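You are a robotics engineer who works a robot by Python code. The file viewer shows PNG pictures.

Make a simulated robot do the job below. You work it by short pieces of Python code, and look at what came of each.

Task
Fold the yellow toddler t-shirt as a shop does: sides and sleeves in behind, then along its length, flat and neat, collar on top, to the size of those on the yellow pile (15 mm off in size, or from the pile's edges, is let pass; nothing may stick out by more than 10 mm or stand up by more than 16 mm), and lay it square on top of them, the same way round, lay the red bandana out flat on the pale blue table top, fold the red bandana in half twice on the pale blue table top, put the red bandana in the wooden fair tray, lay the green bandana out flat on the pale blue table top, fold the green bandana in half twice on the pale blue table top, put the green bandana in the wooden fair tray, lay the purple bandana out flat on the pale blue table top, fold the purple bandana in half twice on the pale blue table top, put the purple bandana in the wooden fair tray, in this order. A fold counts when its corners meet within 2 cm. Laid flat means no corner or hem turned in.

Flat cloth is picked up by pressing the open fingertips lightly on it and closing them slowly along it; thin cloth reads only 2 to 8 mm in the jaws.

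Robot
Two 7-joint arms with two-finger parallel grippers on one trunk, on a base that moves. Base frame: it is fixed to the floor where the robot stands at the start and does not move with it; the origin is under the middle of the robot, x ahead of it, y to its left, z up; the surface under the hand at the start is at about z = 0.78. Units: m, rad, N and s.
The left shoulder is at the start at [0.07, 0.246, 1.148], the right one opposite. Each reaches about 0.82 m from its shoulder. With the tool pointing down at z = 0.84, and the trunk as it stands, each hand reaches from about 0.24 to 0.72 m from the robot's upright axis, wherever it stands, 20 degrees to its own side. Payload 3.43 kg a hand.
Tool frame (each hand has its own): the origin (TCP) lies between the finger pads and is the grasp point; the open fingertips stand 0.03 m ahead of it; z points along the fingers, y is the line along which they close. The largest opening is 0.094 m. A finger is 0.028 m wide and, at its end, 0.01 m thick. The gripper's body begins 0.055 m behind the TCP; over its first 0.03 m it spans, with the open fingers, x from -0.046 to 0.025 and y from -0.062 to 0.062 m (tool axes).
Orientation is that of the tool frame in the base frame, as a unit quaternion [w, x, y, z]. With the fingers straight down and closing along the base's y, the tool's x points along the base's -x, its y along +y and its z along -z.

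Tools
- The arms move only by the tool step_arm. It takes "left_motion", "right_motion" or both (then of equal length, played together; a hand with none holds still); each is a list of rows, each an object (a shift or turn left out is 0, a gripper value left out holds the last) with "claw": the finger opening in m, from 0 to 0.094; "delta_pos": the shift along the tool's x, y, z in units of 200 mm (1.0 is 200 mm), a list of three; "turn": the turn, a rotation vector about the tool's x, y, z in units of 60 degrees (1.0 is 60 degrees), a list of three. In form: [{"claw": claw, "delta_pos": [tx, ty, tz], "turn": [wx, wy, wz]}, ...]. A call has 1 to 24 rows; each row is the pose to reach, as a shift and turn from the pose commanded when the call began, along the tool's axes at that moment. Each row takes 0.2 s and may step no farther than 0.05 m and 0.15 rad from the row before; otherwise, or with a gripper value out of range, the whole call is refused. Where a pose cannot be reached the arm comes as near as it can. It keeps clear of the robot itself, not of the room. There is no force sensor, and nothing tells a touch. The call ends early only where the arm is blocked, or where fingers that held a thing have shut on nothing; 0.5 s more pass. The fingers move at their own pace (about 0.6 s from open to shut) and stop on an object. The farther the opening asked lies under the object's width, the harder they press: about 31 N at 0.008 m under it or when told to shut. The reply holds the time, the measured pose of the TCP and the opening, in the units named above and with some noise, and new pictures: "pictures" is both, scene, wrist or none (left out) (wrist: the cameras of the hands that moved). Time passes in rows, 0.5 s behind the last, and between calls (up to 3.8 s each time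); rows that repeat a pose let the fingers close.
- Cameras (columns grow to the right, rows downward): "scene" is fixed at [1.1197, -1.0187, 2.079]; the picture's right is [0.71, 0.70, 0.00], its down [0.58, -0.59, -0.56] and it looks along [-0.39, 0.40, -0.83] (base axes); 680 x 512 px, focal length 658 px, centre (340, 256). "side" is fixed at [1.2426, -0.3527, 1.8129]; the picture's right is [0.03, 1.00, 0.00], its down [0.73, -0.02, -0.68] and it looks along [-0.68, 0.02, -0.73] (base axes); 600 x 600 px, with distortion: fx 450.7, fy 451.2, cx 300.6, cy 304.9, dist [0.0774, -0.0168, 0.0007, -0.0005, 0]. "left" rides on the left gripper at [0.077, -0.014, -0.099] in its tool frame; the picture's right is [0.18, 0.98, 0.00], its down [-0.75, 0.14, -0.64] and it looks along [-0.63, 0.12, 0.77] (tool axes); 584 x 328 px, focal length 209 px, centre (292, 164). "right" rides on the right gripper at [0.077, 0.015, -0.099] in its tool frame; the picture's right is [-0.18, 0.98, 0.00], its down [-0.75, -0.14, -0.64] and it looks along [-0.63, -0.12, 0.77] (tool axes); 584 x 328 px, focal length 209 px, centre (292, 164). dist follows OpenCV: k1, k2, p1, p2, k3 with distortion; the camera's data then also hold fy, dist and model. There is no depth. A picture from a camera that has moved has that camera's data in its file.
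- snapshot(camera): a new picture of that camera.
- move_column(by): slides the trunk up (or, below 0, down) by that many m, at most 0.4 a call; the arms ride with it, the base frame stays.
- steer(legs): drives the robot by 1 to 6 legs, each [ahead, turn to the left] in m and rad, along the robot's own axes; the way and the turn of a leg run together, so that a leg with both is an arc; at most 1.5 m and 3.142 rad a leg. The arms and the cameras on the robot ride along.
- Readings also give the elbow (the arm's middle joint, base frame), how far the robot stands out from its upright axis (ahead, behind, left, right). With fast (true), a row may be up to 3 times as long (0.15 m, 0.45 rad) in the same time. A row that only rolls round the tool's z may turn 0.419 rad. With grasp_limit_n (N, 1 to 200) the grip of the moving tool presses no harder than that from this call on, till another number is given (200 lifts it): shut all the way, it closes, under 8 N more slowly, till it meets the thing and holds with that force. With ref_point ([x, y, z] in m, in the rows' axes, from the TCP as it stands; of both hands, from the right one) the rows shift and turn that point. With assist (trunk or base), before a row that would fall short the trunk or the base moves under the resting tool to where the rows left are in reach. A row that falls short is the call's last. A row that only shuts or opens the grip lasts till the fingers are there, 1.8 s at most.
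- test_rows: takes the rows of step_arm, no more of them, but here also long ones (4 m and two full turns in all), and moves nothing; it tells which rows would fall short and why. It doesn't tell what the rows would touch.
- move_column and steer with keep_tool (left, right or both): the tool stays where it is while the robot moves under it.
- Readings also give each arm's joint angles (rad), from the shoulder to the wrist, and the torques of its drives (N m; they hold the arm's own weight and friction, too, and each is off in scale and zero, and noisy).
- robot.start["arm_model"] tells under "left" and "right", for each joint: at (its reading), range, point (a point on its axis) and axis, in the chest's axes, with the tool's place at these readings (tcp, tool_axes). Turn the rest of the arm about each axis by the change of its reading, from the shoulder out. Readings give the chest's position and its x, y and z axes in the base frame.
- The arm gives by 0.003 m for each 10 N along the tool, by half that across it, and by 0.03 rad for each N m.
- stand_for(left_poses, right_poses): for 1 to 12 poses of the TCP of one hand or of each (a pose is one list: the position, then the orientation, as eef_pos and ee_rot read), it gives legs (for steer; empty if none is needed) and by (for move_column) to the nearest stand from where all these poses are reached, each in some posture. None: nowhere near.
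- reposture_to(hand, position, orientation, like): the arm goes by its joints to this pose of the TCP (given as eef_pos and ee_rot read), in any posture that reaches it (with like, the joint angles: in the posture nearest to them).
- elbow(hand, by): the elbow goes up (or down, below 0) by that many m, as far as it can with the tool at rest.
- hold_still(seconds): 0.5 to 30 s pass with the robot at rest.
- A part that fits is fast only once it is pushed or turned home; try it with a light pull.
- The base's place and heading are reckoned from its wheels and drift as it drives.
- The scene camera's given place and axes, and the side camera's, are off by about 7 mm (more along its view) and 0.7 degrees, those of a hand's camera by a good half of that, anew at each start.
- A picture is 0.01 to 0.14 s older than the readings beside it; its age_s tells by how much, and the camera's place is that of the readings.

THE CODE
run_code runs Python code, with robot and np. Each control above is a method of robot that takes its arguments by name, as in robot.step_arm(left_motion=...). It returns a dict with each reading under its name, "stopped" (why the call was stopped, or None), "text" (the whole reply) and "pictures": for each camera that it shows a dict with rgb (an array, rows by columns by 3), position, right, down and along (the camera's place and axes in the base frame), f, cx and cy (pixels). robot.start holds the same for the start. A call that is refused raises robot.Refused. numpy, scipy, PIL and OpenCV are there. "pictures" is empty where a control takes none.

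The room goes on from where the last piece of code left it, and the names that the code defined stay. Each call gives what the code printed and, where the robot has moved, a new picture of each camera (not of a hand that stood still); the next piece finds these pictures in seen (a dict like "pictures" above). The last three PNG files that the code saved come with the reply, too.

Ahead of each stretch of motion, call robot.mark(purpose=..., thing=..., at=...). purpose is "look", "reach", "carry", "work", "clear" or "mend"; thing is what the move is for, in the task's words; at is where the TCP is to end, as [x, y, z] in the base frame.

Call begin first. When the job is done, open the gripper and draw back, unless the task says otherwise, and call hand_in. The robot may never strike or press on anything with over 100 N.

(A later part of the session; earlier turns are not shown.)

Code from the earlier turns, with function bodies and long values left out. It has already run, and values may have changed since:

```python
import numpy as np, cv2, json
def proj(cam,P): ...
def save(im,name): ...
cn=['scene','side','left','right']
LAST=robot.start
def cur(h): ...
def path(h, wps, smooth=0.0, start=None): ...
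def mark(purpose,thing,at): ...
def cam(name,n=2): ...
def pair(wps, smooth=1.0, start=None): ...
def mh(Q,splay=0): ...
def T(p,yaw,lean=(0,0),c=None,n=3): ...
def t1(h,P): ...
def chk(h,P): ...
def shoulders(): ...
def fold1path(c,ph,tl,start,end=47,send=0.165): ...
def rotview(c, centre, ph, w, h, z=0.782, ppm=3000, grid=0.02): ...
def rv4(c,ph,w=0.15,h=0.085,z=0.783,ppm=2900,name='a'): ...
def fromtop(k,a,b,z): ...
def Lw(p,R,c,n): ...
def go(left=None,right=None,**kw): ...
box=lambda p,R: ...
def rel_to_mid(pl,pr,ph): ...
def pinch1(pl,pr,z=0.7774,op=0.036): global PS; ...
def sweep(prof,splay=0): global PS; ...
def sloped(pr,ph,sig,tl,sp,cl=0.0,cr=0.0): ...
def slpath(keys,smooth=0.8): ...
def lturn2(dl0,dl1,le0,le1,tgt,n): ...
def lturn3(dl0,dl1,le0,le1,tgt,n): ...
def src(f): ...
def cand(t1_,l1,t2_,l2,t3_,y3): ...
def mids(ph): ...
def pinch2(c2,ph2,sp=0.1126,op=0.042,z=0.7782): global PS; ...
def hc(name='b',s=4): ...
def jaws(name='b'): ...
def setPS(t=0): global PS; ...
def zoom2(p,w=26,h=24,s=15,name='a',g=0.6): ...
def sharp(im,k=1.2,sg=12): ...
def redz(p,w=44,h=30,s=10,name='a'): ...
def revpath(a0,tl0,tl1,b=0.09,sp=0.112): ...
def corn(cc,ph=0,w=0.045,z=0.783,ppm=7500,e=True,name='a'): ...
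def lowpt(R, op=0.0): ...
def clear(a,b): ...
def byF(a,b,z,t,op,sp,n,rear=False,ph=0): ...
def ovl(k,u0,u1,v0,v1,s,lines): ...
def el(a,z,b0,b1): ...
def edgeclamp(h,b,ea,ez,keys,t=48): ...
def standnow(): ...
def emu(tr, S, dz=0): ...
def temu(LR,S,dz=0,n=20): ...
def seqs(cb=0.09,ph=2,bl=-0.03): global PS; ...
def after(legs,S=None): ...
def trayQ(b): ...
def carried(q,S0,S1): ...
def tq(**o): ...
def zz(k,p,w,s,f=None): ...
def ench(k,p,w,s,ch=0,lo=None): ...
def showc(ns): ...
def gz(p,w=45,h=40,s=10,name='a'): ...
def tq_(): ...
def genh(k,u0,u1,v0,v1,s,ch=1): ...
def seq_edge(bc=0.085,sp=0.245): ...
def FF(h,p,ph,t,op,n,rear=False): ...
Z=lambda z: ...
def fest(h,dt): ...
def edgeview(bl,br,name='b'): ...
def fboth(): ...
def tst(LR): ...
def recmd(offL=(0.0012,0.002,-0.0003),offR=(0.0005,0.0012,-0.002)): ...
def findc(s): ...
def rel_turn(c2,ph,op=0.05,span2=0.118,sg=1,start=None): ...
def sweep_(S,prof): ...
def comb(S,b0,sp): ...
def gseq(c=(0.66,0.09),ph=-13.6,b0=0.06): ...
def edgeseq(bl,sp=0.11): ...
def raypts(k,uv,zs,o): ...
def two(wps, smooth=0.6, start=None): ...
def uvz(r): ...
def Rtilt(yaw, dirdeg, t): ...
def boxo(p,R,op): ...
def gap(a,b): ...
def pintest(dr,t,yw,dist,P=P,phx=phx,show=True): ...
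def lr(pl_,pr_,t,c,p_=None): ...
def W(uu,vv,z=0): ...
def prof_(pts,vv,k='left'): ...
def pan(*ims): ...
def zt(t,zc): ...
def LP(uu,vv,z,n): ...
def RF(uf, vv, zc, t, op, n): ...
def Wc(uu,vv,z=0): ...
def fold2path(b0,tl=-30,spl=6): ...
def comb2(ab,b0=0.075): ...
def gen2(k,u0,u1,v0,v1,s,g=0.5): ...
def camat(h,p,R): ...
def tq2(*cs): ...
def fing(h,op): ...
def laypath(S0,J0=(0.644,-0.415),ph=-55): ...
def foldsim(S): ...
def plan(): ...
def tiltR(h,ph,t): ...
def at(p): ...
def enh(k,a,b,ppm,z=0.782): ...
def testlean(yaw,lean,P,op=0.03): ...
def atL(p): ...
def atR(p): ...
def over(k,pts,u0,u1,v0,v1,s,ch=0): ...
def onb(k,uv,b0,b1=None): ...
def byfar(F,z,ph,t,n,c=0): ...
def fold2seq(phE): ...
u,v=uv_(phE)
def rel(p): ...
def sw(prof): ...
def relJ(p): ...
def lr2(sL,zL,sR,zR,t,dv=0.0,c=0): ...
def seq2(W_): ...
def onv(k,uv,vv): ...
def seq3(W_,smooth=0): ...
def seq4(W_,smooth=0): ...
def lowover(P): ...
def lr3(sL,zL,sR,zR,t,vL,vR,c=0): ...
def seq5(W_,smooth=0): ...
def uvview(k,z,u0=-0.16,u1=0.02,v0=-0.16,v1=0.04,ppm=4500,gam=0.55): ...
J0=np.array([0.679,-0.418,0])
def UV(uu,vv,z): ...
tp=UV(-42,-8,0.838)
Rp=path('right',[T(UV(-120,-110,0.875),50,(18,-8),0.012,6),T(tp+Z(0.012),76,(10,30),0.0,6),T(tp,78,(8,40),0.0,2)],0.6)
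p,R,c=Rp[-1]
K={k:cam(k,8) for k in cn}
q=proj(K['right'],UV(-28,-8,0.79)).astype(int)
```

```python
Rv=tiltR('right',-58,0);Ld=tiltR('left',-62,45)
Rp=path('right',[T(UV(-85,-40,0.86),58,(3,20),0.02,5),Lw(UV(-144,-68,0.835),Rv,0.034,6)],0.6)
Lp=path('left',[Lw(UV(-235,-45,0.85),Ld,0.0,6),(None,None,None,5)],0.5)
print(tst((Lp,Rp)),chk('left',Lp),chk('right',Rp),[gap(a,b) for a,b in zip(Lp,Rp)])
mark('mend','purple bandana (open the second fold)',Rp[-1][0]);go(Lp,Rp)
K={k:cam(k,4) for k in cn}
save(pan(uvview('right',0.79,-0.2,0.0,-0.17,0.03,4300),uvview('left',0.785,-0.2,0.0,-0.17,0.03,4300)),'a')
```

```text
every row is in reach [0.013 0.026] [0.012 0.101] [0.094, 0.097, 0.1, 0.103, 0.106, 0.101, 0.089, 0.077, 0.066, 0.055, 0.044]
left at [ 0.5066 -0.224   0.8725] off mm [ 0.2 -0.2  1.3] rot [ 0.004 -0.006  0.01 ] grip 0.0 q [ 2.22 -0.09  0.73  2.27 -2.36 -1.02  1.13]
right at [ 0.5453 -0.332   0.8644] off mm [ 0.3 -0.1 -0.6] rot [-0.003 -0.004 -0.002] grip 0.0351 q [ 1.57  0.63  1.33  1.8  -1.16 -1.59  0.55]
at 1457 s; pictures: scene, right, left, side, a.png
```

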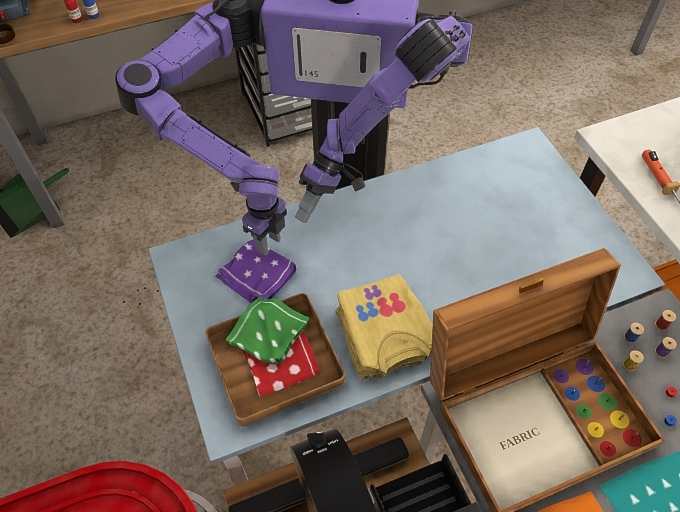

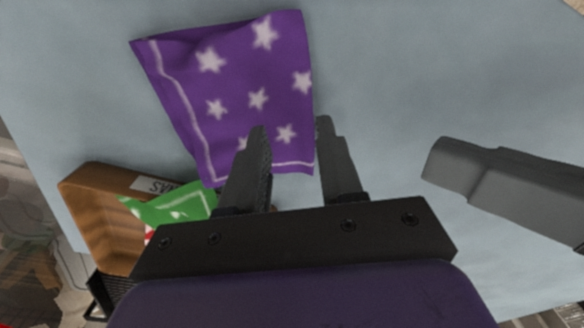

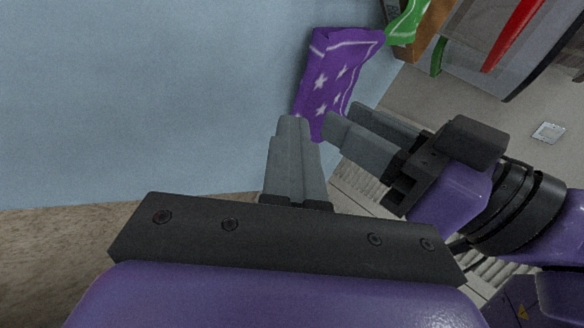

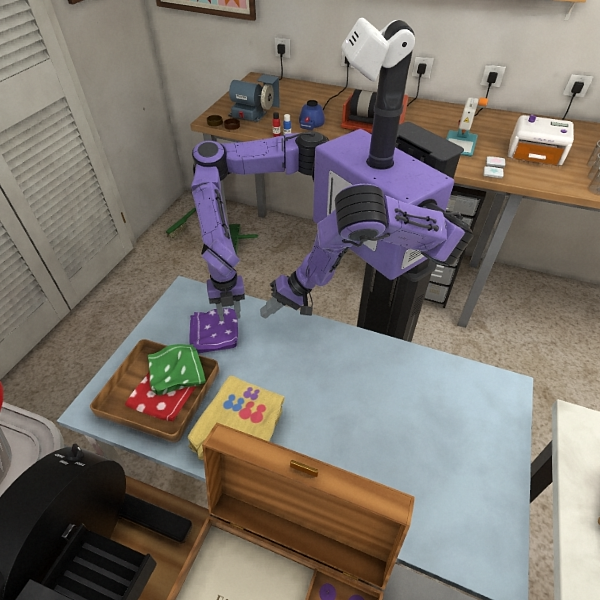

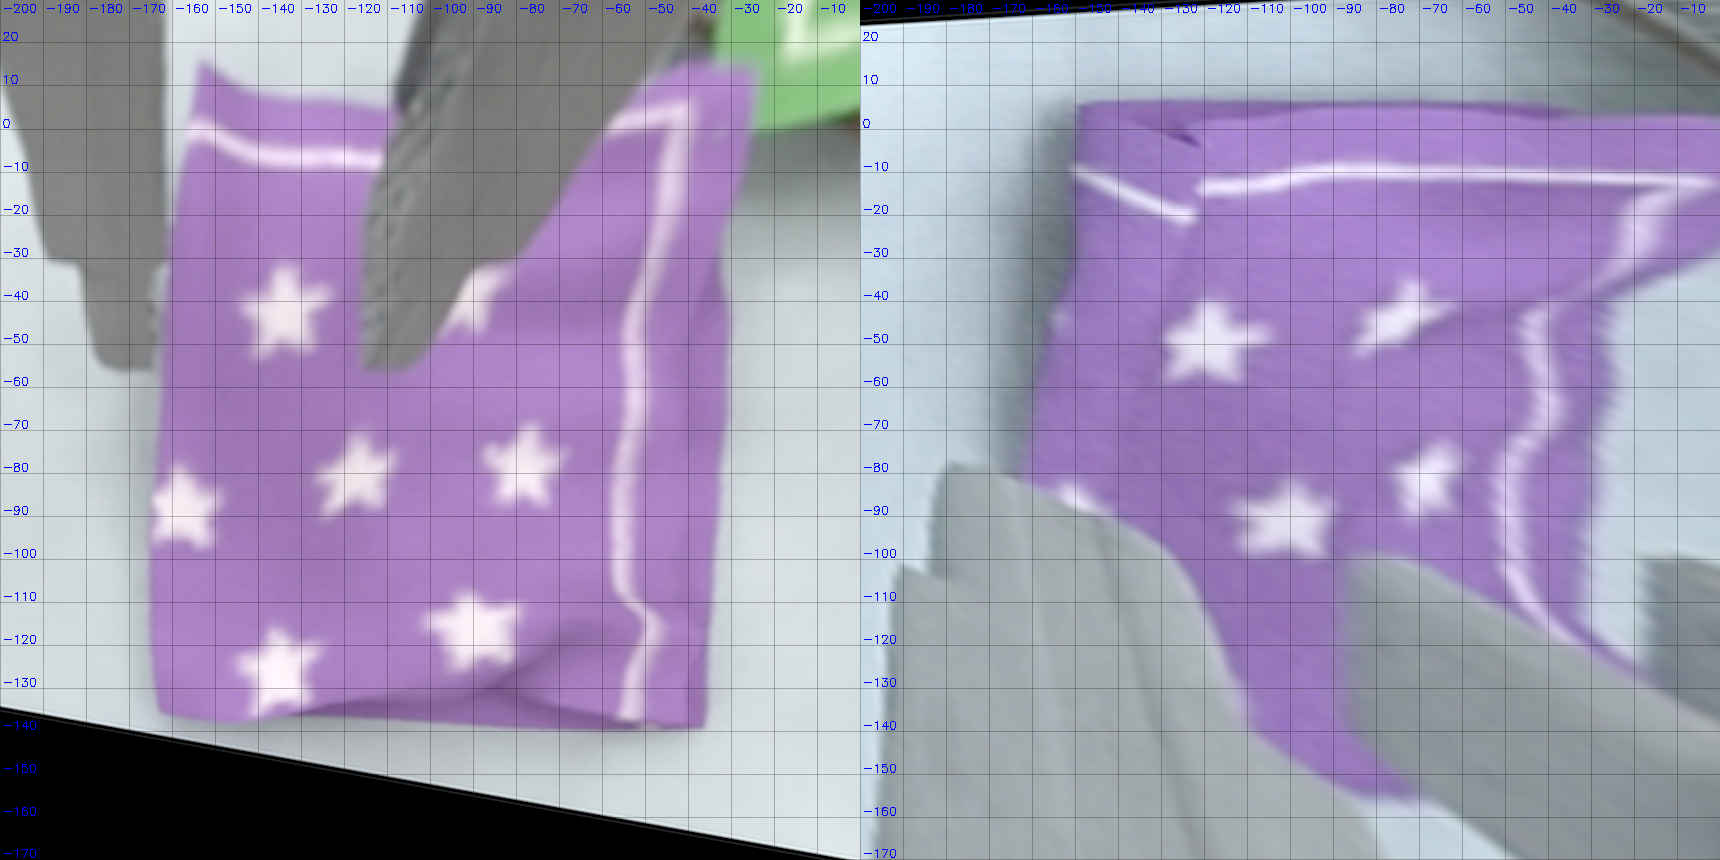

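```python
Rp=path('right',[Lw(UV(-153,-68,0.805),Rv,0.034,2),Lw(UV(-153,-68,0.782),Rv,0.034,3),Lw(UV(-153,-68,0.782),Rv,0.034,1),Lw(UV(-141,-68,0.782),Rv,0.0,6),(None,None,None,2)],0)
go(right=Rp)
g=LAST['right_gripper'] if 'right_gripper' in LAST else None
K={k:cam(k,3) for k in cn}
save(pan(gen2('right',150,420,0,200,4,0.6),gen2('left',250,420,0,200,4,0.6)),'a')
```

```text
right at [ 0.5473 -0.334   0.8115] off mm [ 0.7  0.5 -0.5] rot [ 0.001 -0.002 -0.   ] grip 0.0017 q [ 1.46  0.6   1.32  1.72 -1.28 -1.52  0.5 ]
at 1460 s; pictures: scene, right, side, a.png
```

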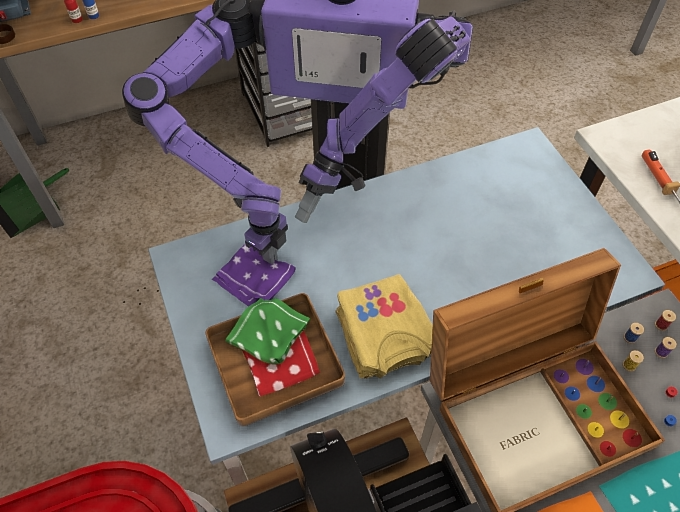

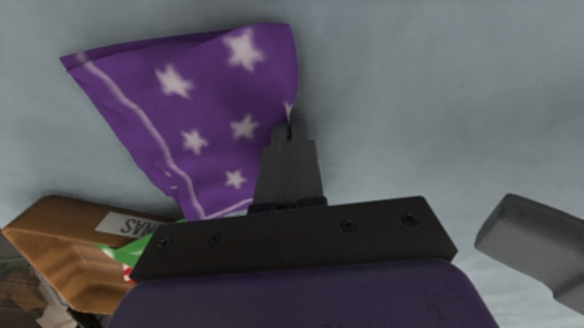

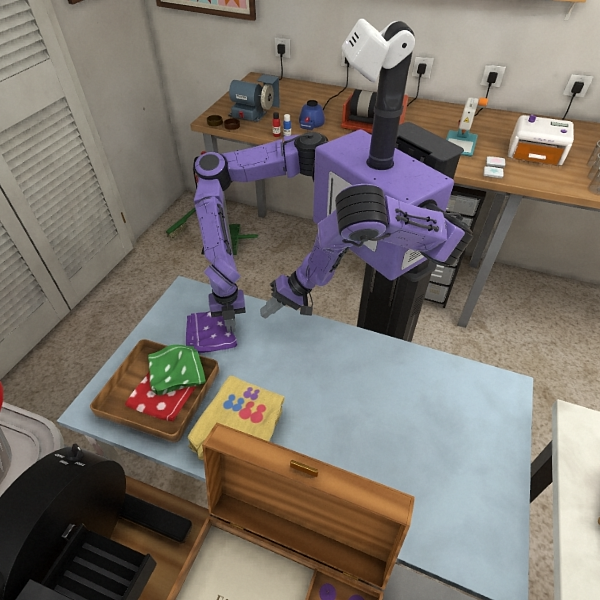

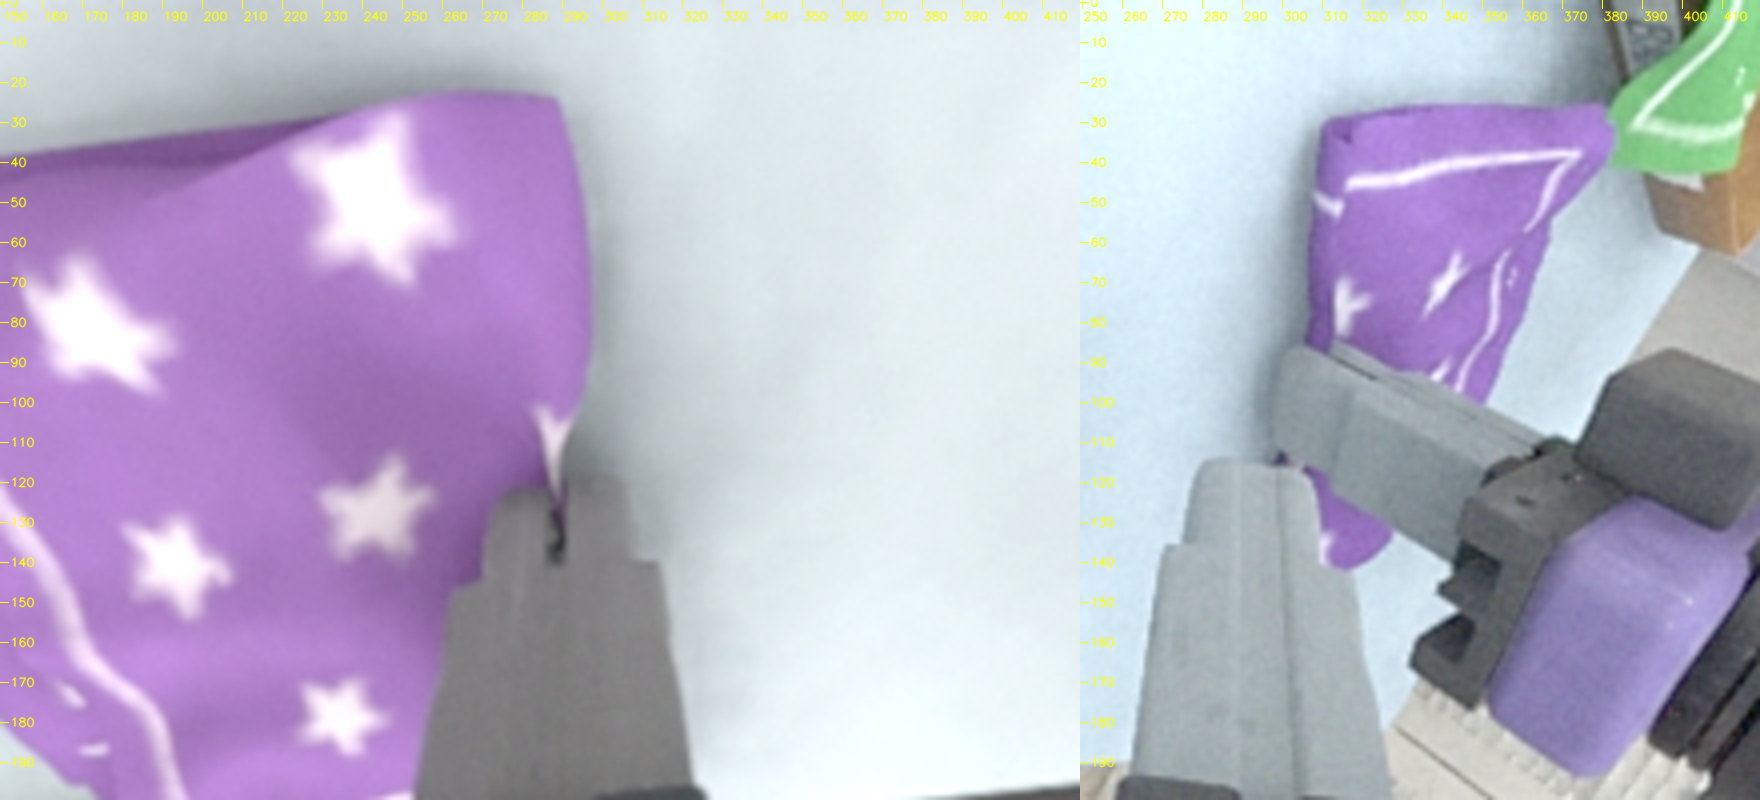

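```python
Rp=path('right',[Lw(UV(-134,-66,0.81),Rv,0,2),Lw(UV(-116,-64,0.86),Rv,0,3),Lw(UV(-094.0,-62,0.915),Rv,0,3)],0.6)
go(right=Rp)
K={k:cam(k,3) for k in cn}
save(pan(genh('side',170,250,280,365,11,0),genh('scene',205,300,225,315,10,0)),'a')
save(pan(gen2('right',120,420,0,200,3,0.6),gen2('left',250,520,0,220,3,0.6)),'b')
```

```text
right at [ 0.577  -0.3707  0.9445] off mm [ 0.4  0.4 -0.5] rot [ 0.001 -0.002 -0.   ] grip 0.0017 q [ 1.68  0.62  1.42  1.65 -0.93 -1.78  0.46]
at 1462 s; pictures: scene, right, side, a.png, b.png
```

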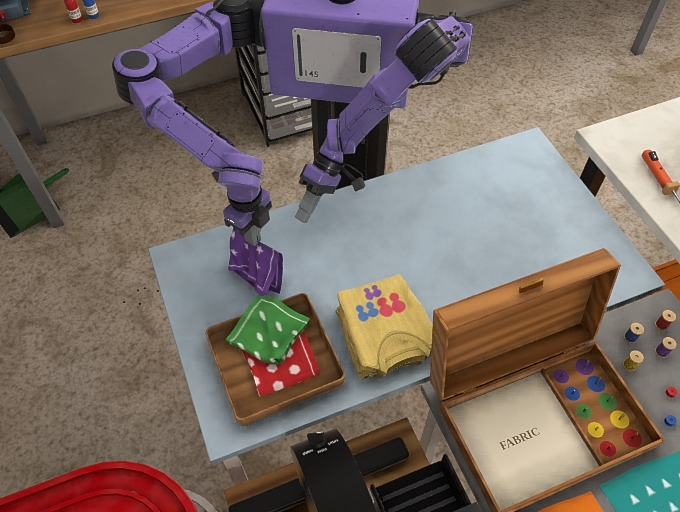

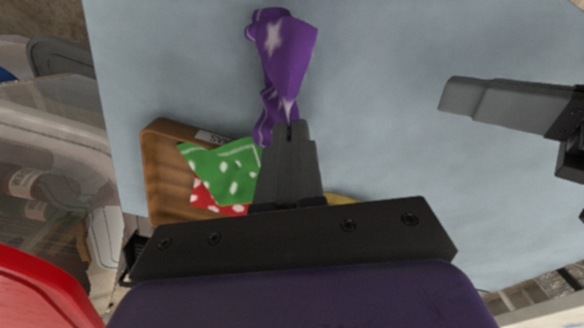

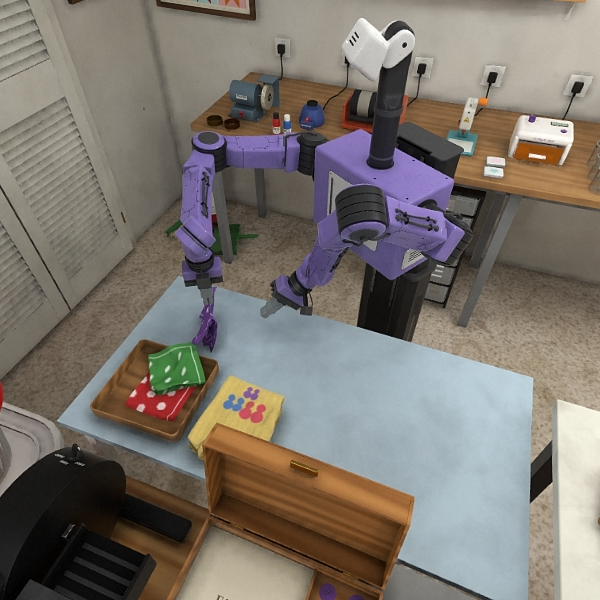

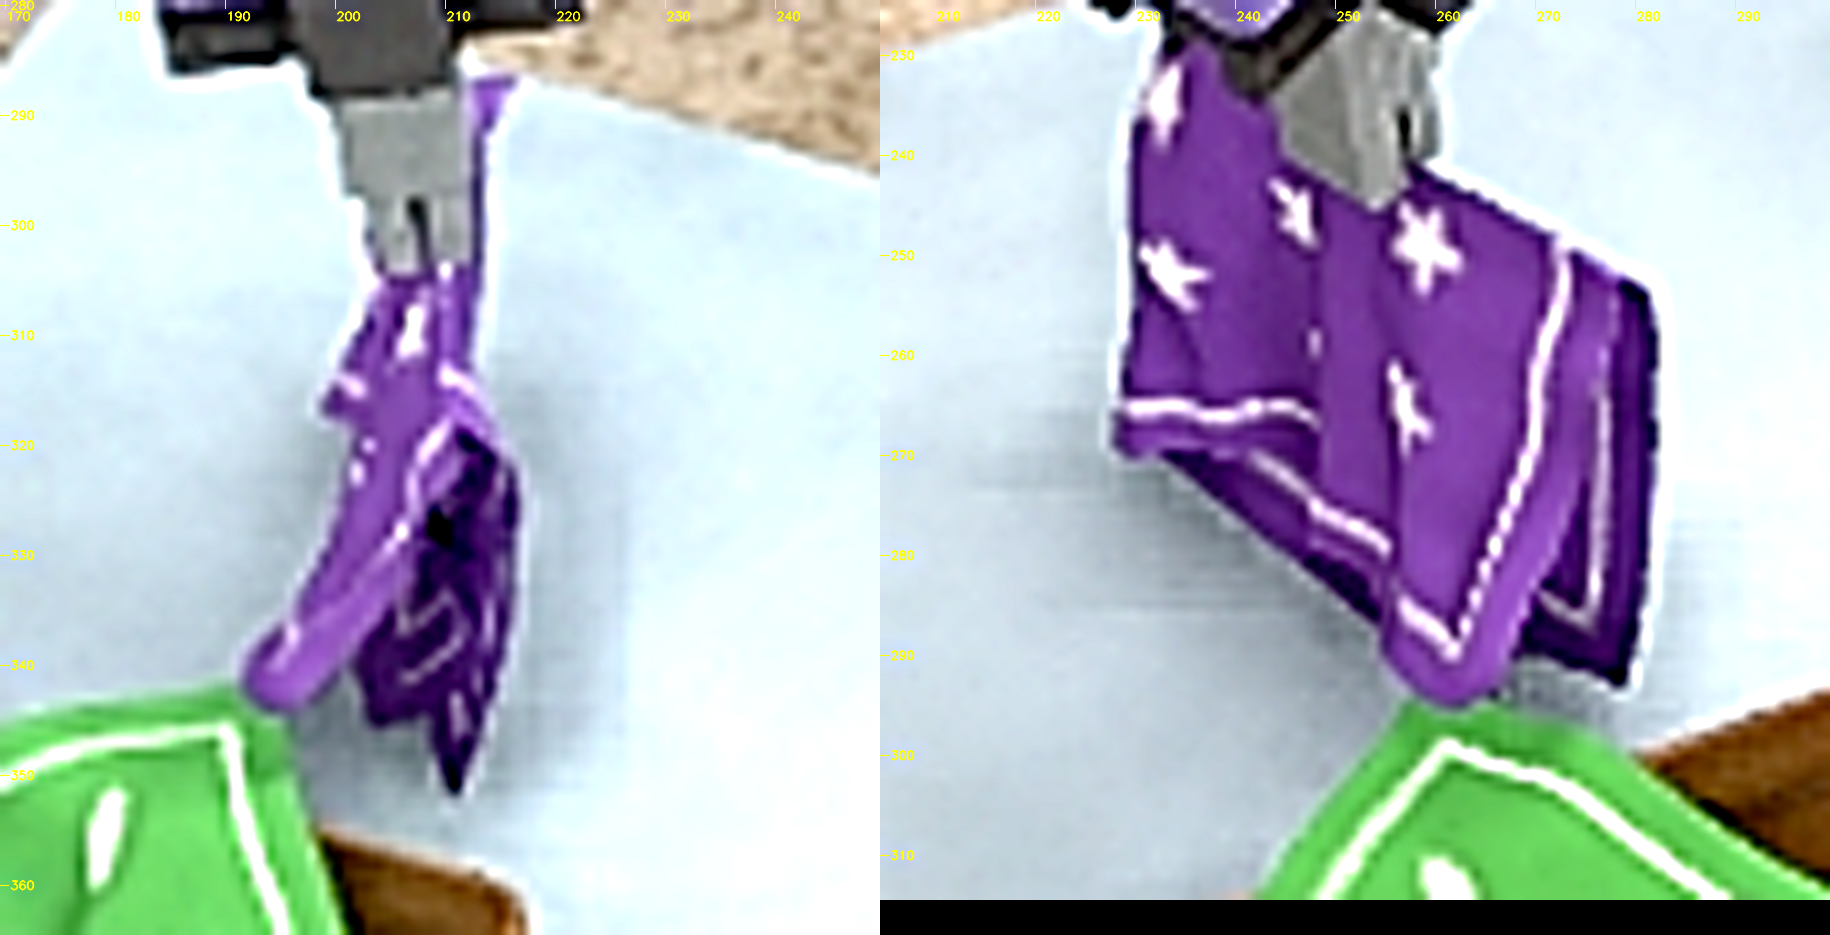

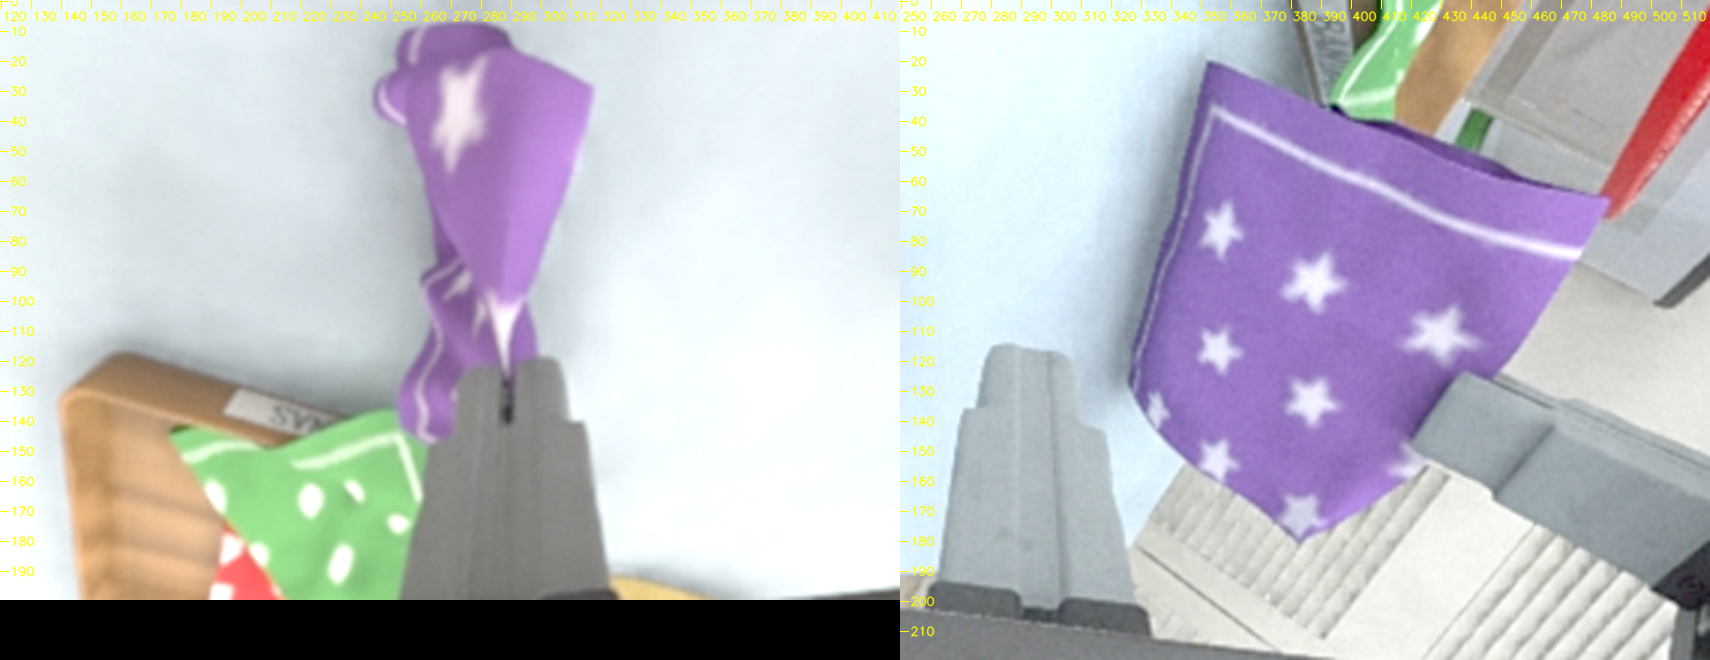

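```python
for nm,o in dict(Pb=dict(side=(211,352.5),scene=(278.7,293),left=(353,20)),J=dict(side=(194.5,344),scene=(261.5,295)),nh=dict(left=(326,127),right=(256,22)),Pc=dict(side=(203,345.5),scene=(269,289))).items():
    p,e=tq(**o);print(nm,p,e,relJ(p))
print([onv('left',q,vv) for q,vv in[((326,127),-0.135),((333,90),-0.07),((342,55),-0.03)]])
```

```text
Pb [ 0.6484 -0.3434  0.7825] [1.3, 0.2, 1.2] (-79, 14, 0.7825)
J [ 0.6574 -0.3846  0.8121] [0.7, 0.7] (-40, -1, 0.8121)
nh [ 0.5348 -0.4242  0.7854] [4.1, 4.1] (-71, -126, 0.7854)
Pc [ 0.6478 -0.3635  0.8069] [2.8, 2.8] (-63, 2, 0.8069)
[(-64, -135, 0.7793), (-76, -70, 0.7804), (-56, -30, 0.7673)]
at 1462 s; pictures: none, as the robot has not moved
```

```python
Rp=path('right',[Lw(UV(-99,-66,0.927),Rv,0,2),(None,None,None,2),Lw(UV(-96,-67,0.914),Rv,0,1),Lw(UV(-62,-70,0.908),Rv,0,2),Lw(UV(-46,-72,0.902),Rv,0,1)],0)
go(right=Rp)
K={k:cam(k,3) for k in cn}
save(pan(genh('side',160,240,280,365,11,0),genh('scene',195,290,225,315,10,0)),'a')
save(pan(gen2('right',200,420,0,200,4,0.6),gen2('left',290,520,0,220,4,0.6)),'b')
```

```text
right at [ 0.5938 -0.4166  0.9317] off mm [ 0.2  0.6 -0.3] rot [ 0.001 -0.002 -0.   ] grip 0.0017 q [ 1.64  0.61  1.42  1.49 -0.96 -1.77  0.32]
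at 1464 s; pictures: scene, right, side, a.png, b.png
```

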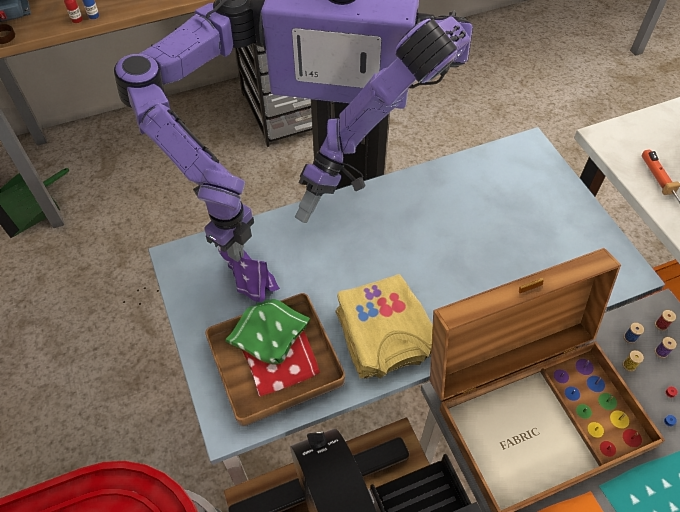

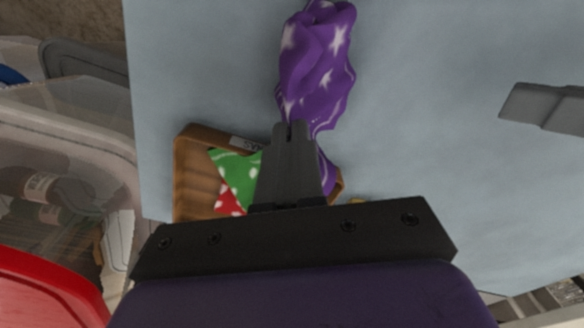

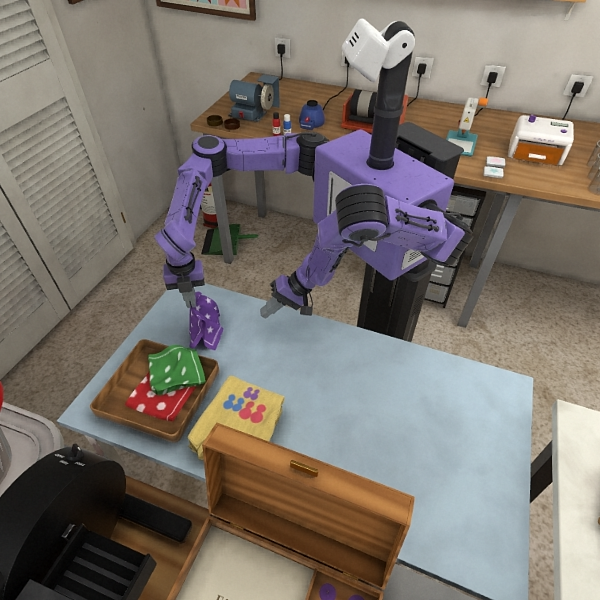

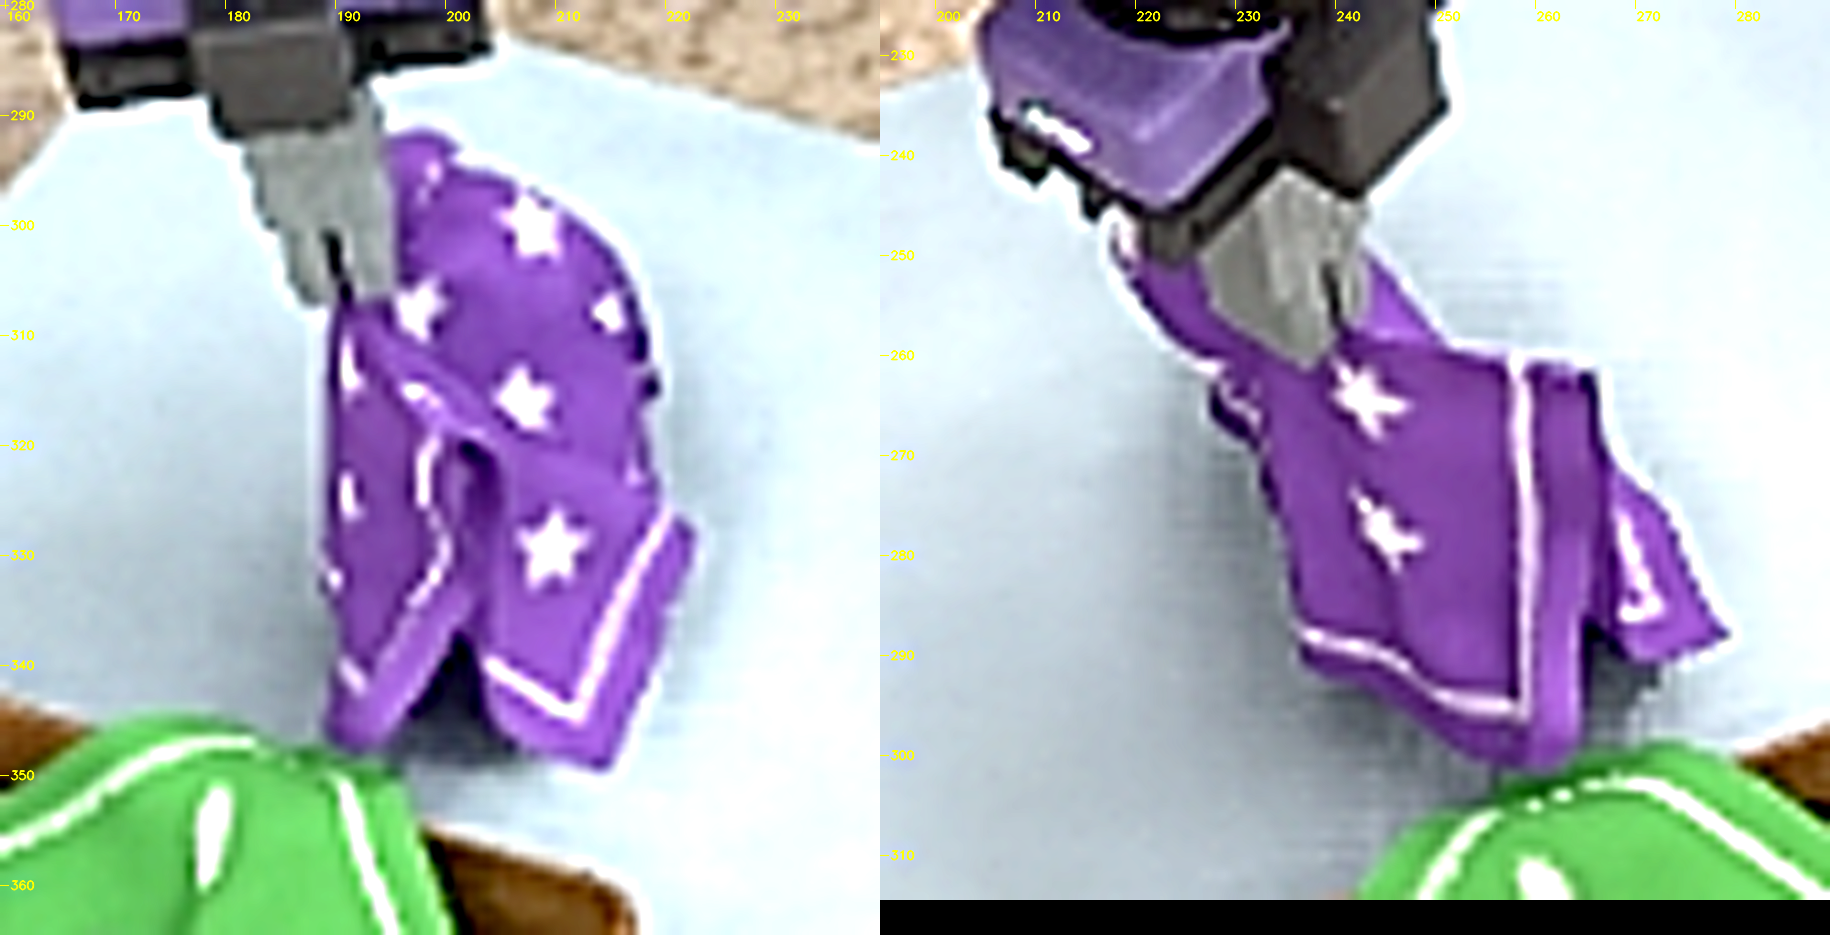

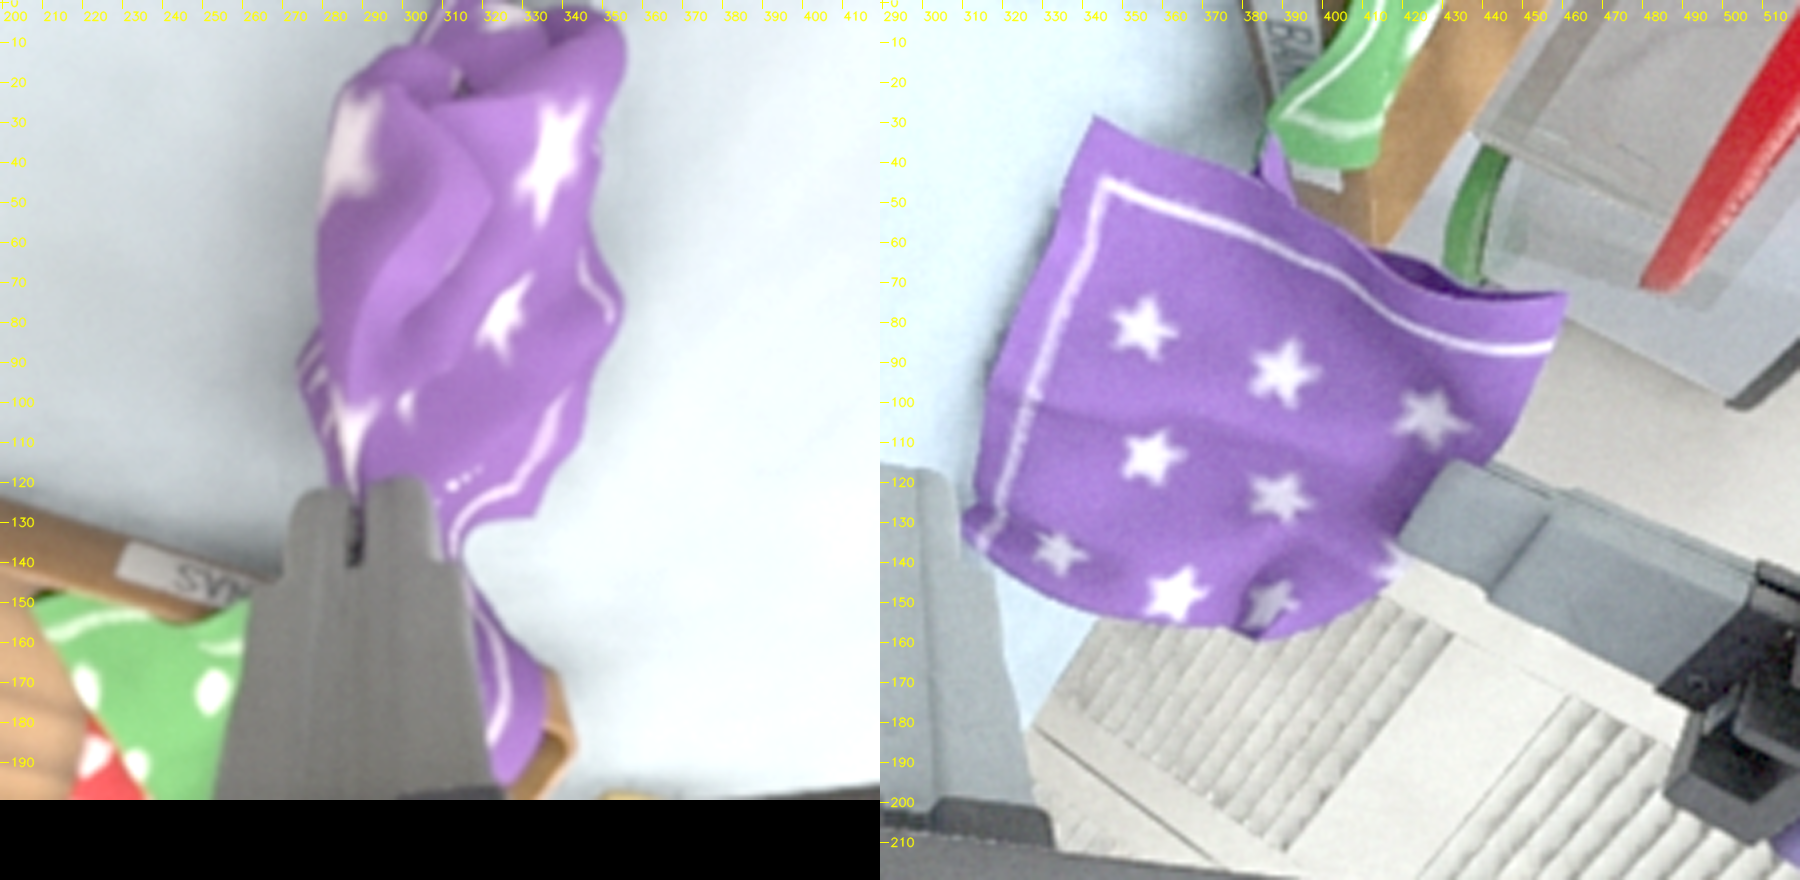

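```python
save(pan(uvview('side',0.782,-0.16,0.0,-0.17,0.03,4000),uvview('left',0.782,-0.16,0.0,-0.17,0.03,4000),uvview('right',0.782,-0.16,0.0,-0.17,0.03,4000)),'a')
for nm,o in dict(Pb=dict(side=(214.7,350),scene=(279.5,288),left=(343,28)),Pbw=dict(side=(212,344.5),scene=(272,285),left=(346,45)),mid=dict(side=(220,326),left=(327,100)),s1=dict(side=(209.5,329.5),left=(355,82)),s2=dict(side=(207,315.5),left=(357,114))).items():
    p,e=tq(**o);print(nm,p,e,relJ(p))
```

```text
Pb [ 0.6353 -0.3379  0.7804] [1.4, 1.0, 1.0] (-91, 5, 0.7804)
Pbw [ 0.6248 -0.3517  0.7864] [1.2, 0.7, 0.7] (-85, -11, 0.7864)
mid [ 0.5619 -0.3595  0.7961] [1.8, 1.8] (-112, -68, 0.7961)
s1 [ 0.5963 -0.3723  0.8114] [0.6, 0.6] (-83, -46, 0.8114)
s2 [ 0.5657 -0.3944  0.8286] [0.5, 0.5] (-80, -84, 0.8286)
at 1464 s; pictures: a.png
```

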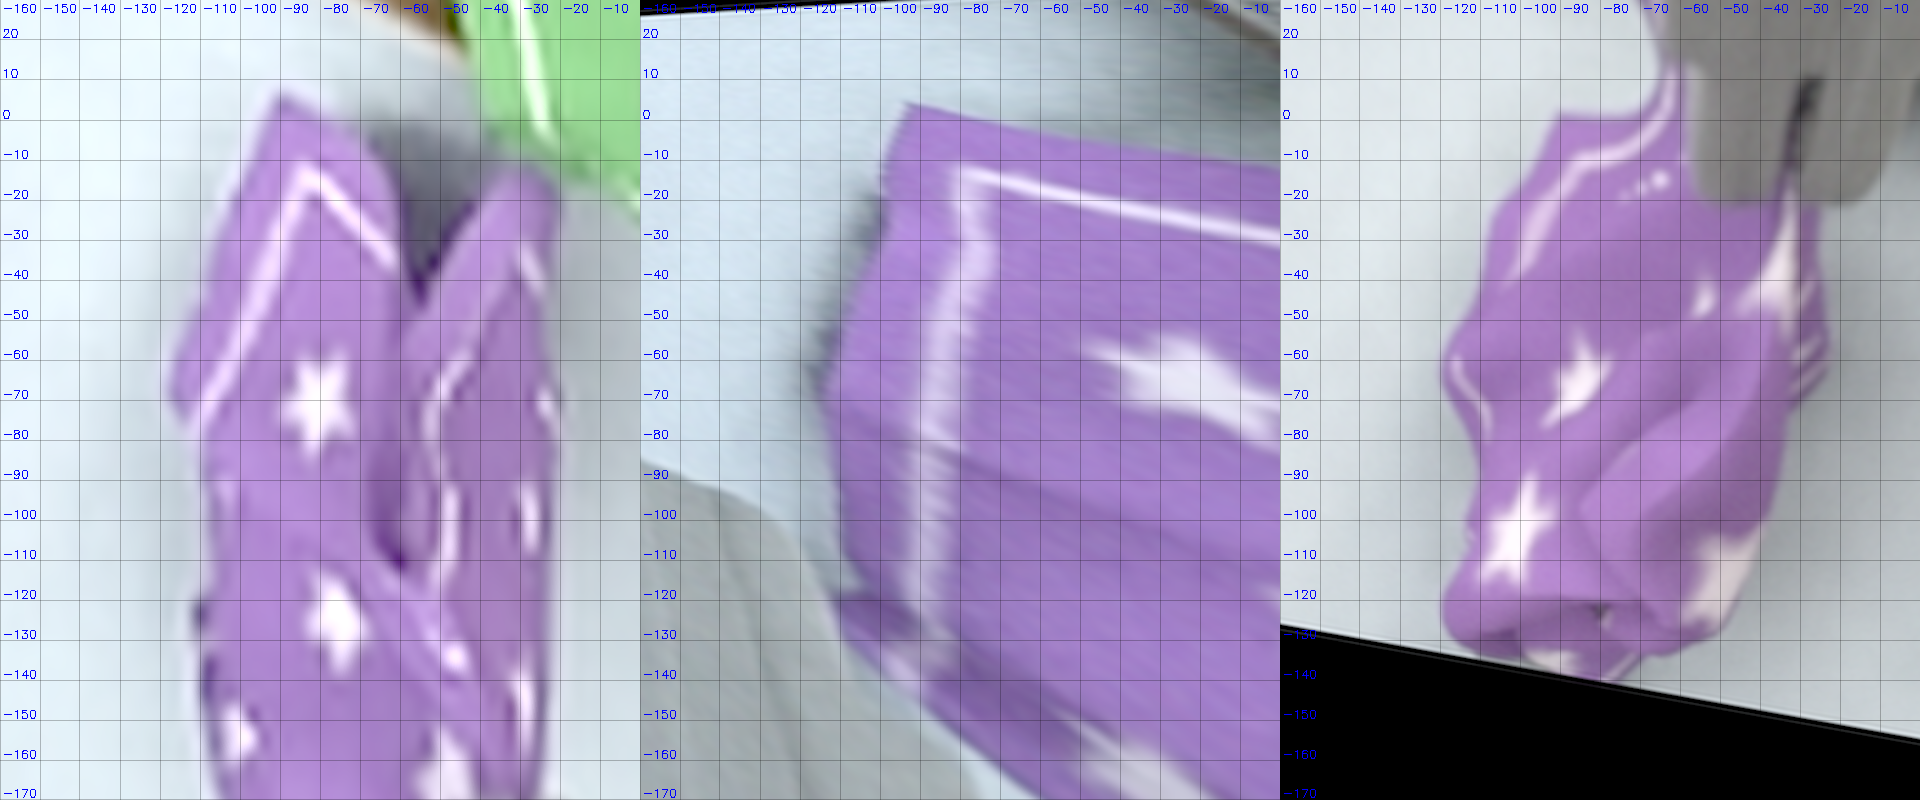

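```python
Ld=tiltR('left',-62,45)
Rp=path('right',[Lw(UV(-36,-76,0.872),Rv,0,4),(None,None,None,2)],0)
Lp=path('left',[Lw(UV(-122,-45,0.835),Ld,0,6)],0)
print(tst((Lp,Rp)),[gap(a,b) for a,b in zip(Lp,Rp)])
go(Lp,Rp)
K={k:cam(k,3) for k in cn}
save(pan(genh('side',160,240,280,365,11,0),genh('scene',195,290,225,315,10,0)),'a')
save(pan(gen2('right',200,420,0,200,4,0.6),gen2('left',220,450,0,220,4,0.6)),'b')
```

```text
every row is in reach [0.129, 0.112, 0.095, 0.078, 0.06, 0.044]
left at [ 0.5666 -0.3197  0.8573] off mm [ 0.4 -0.1  1.1] rot [ 0.004 -0.006  0.01 ] grip 0.0 q [ 2.09 -0.17  0.69  1.85 -2.33 -0.72  0.84]
right at [ 0.5959 -0.4275  0.9021] off mm [0.4 0.2 0.1] rot [ 0.001 -0.002 -0.   ] grip 0.0017 q [ 1.59  0.61  1.41  1.45 -1.01 -1.7   0.26]
at 1466 s; pictures: scene, right, left, side, a.png, b.png
```

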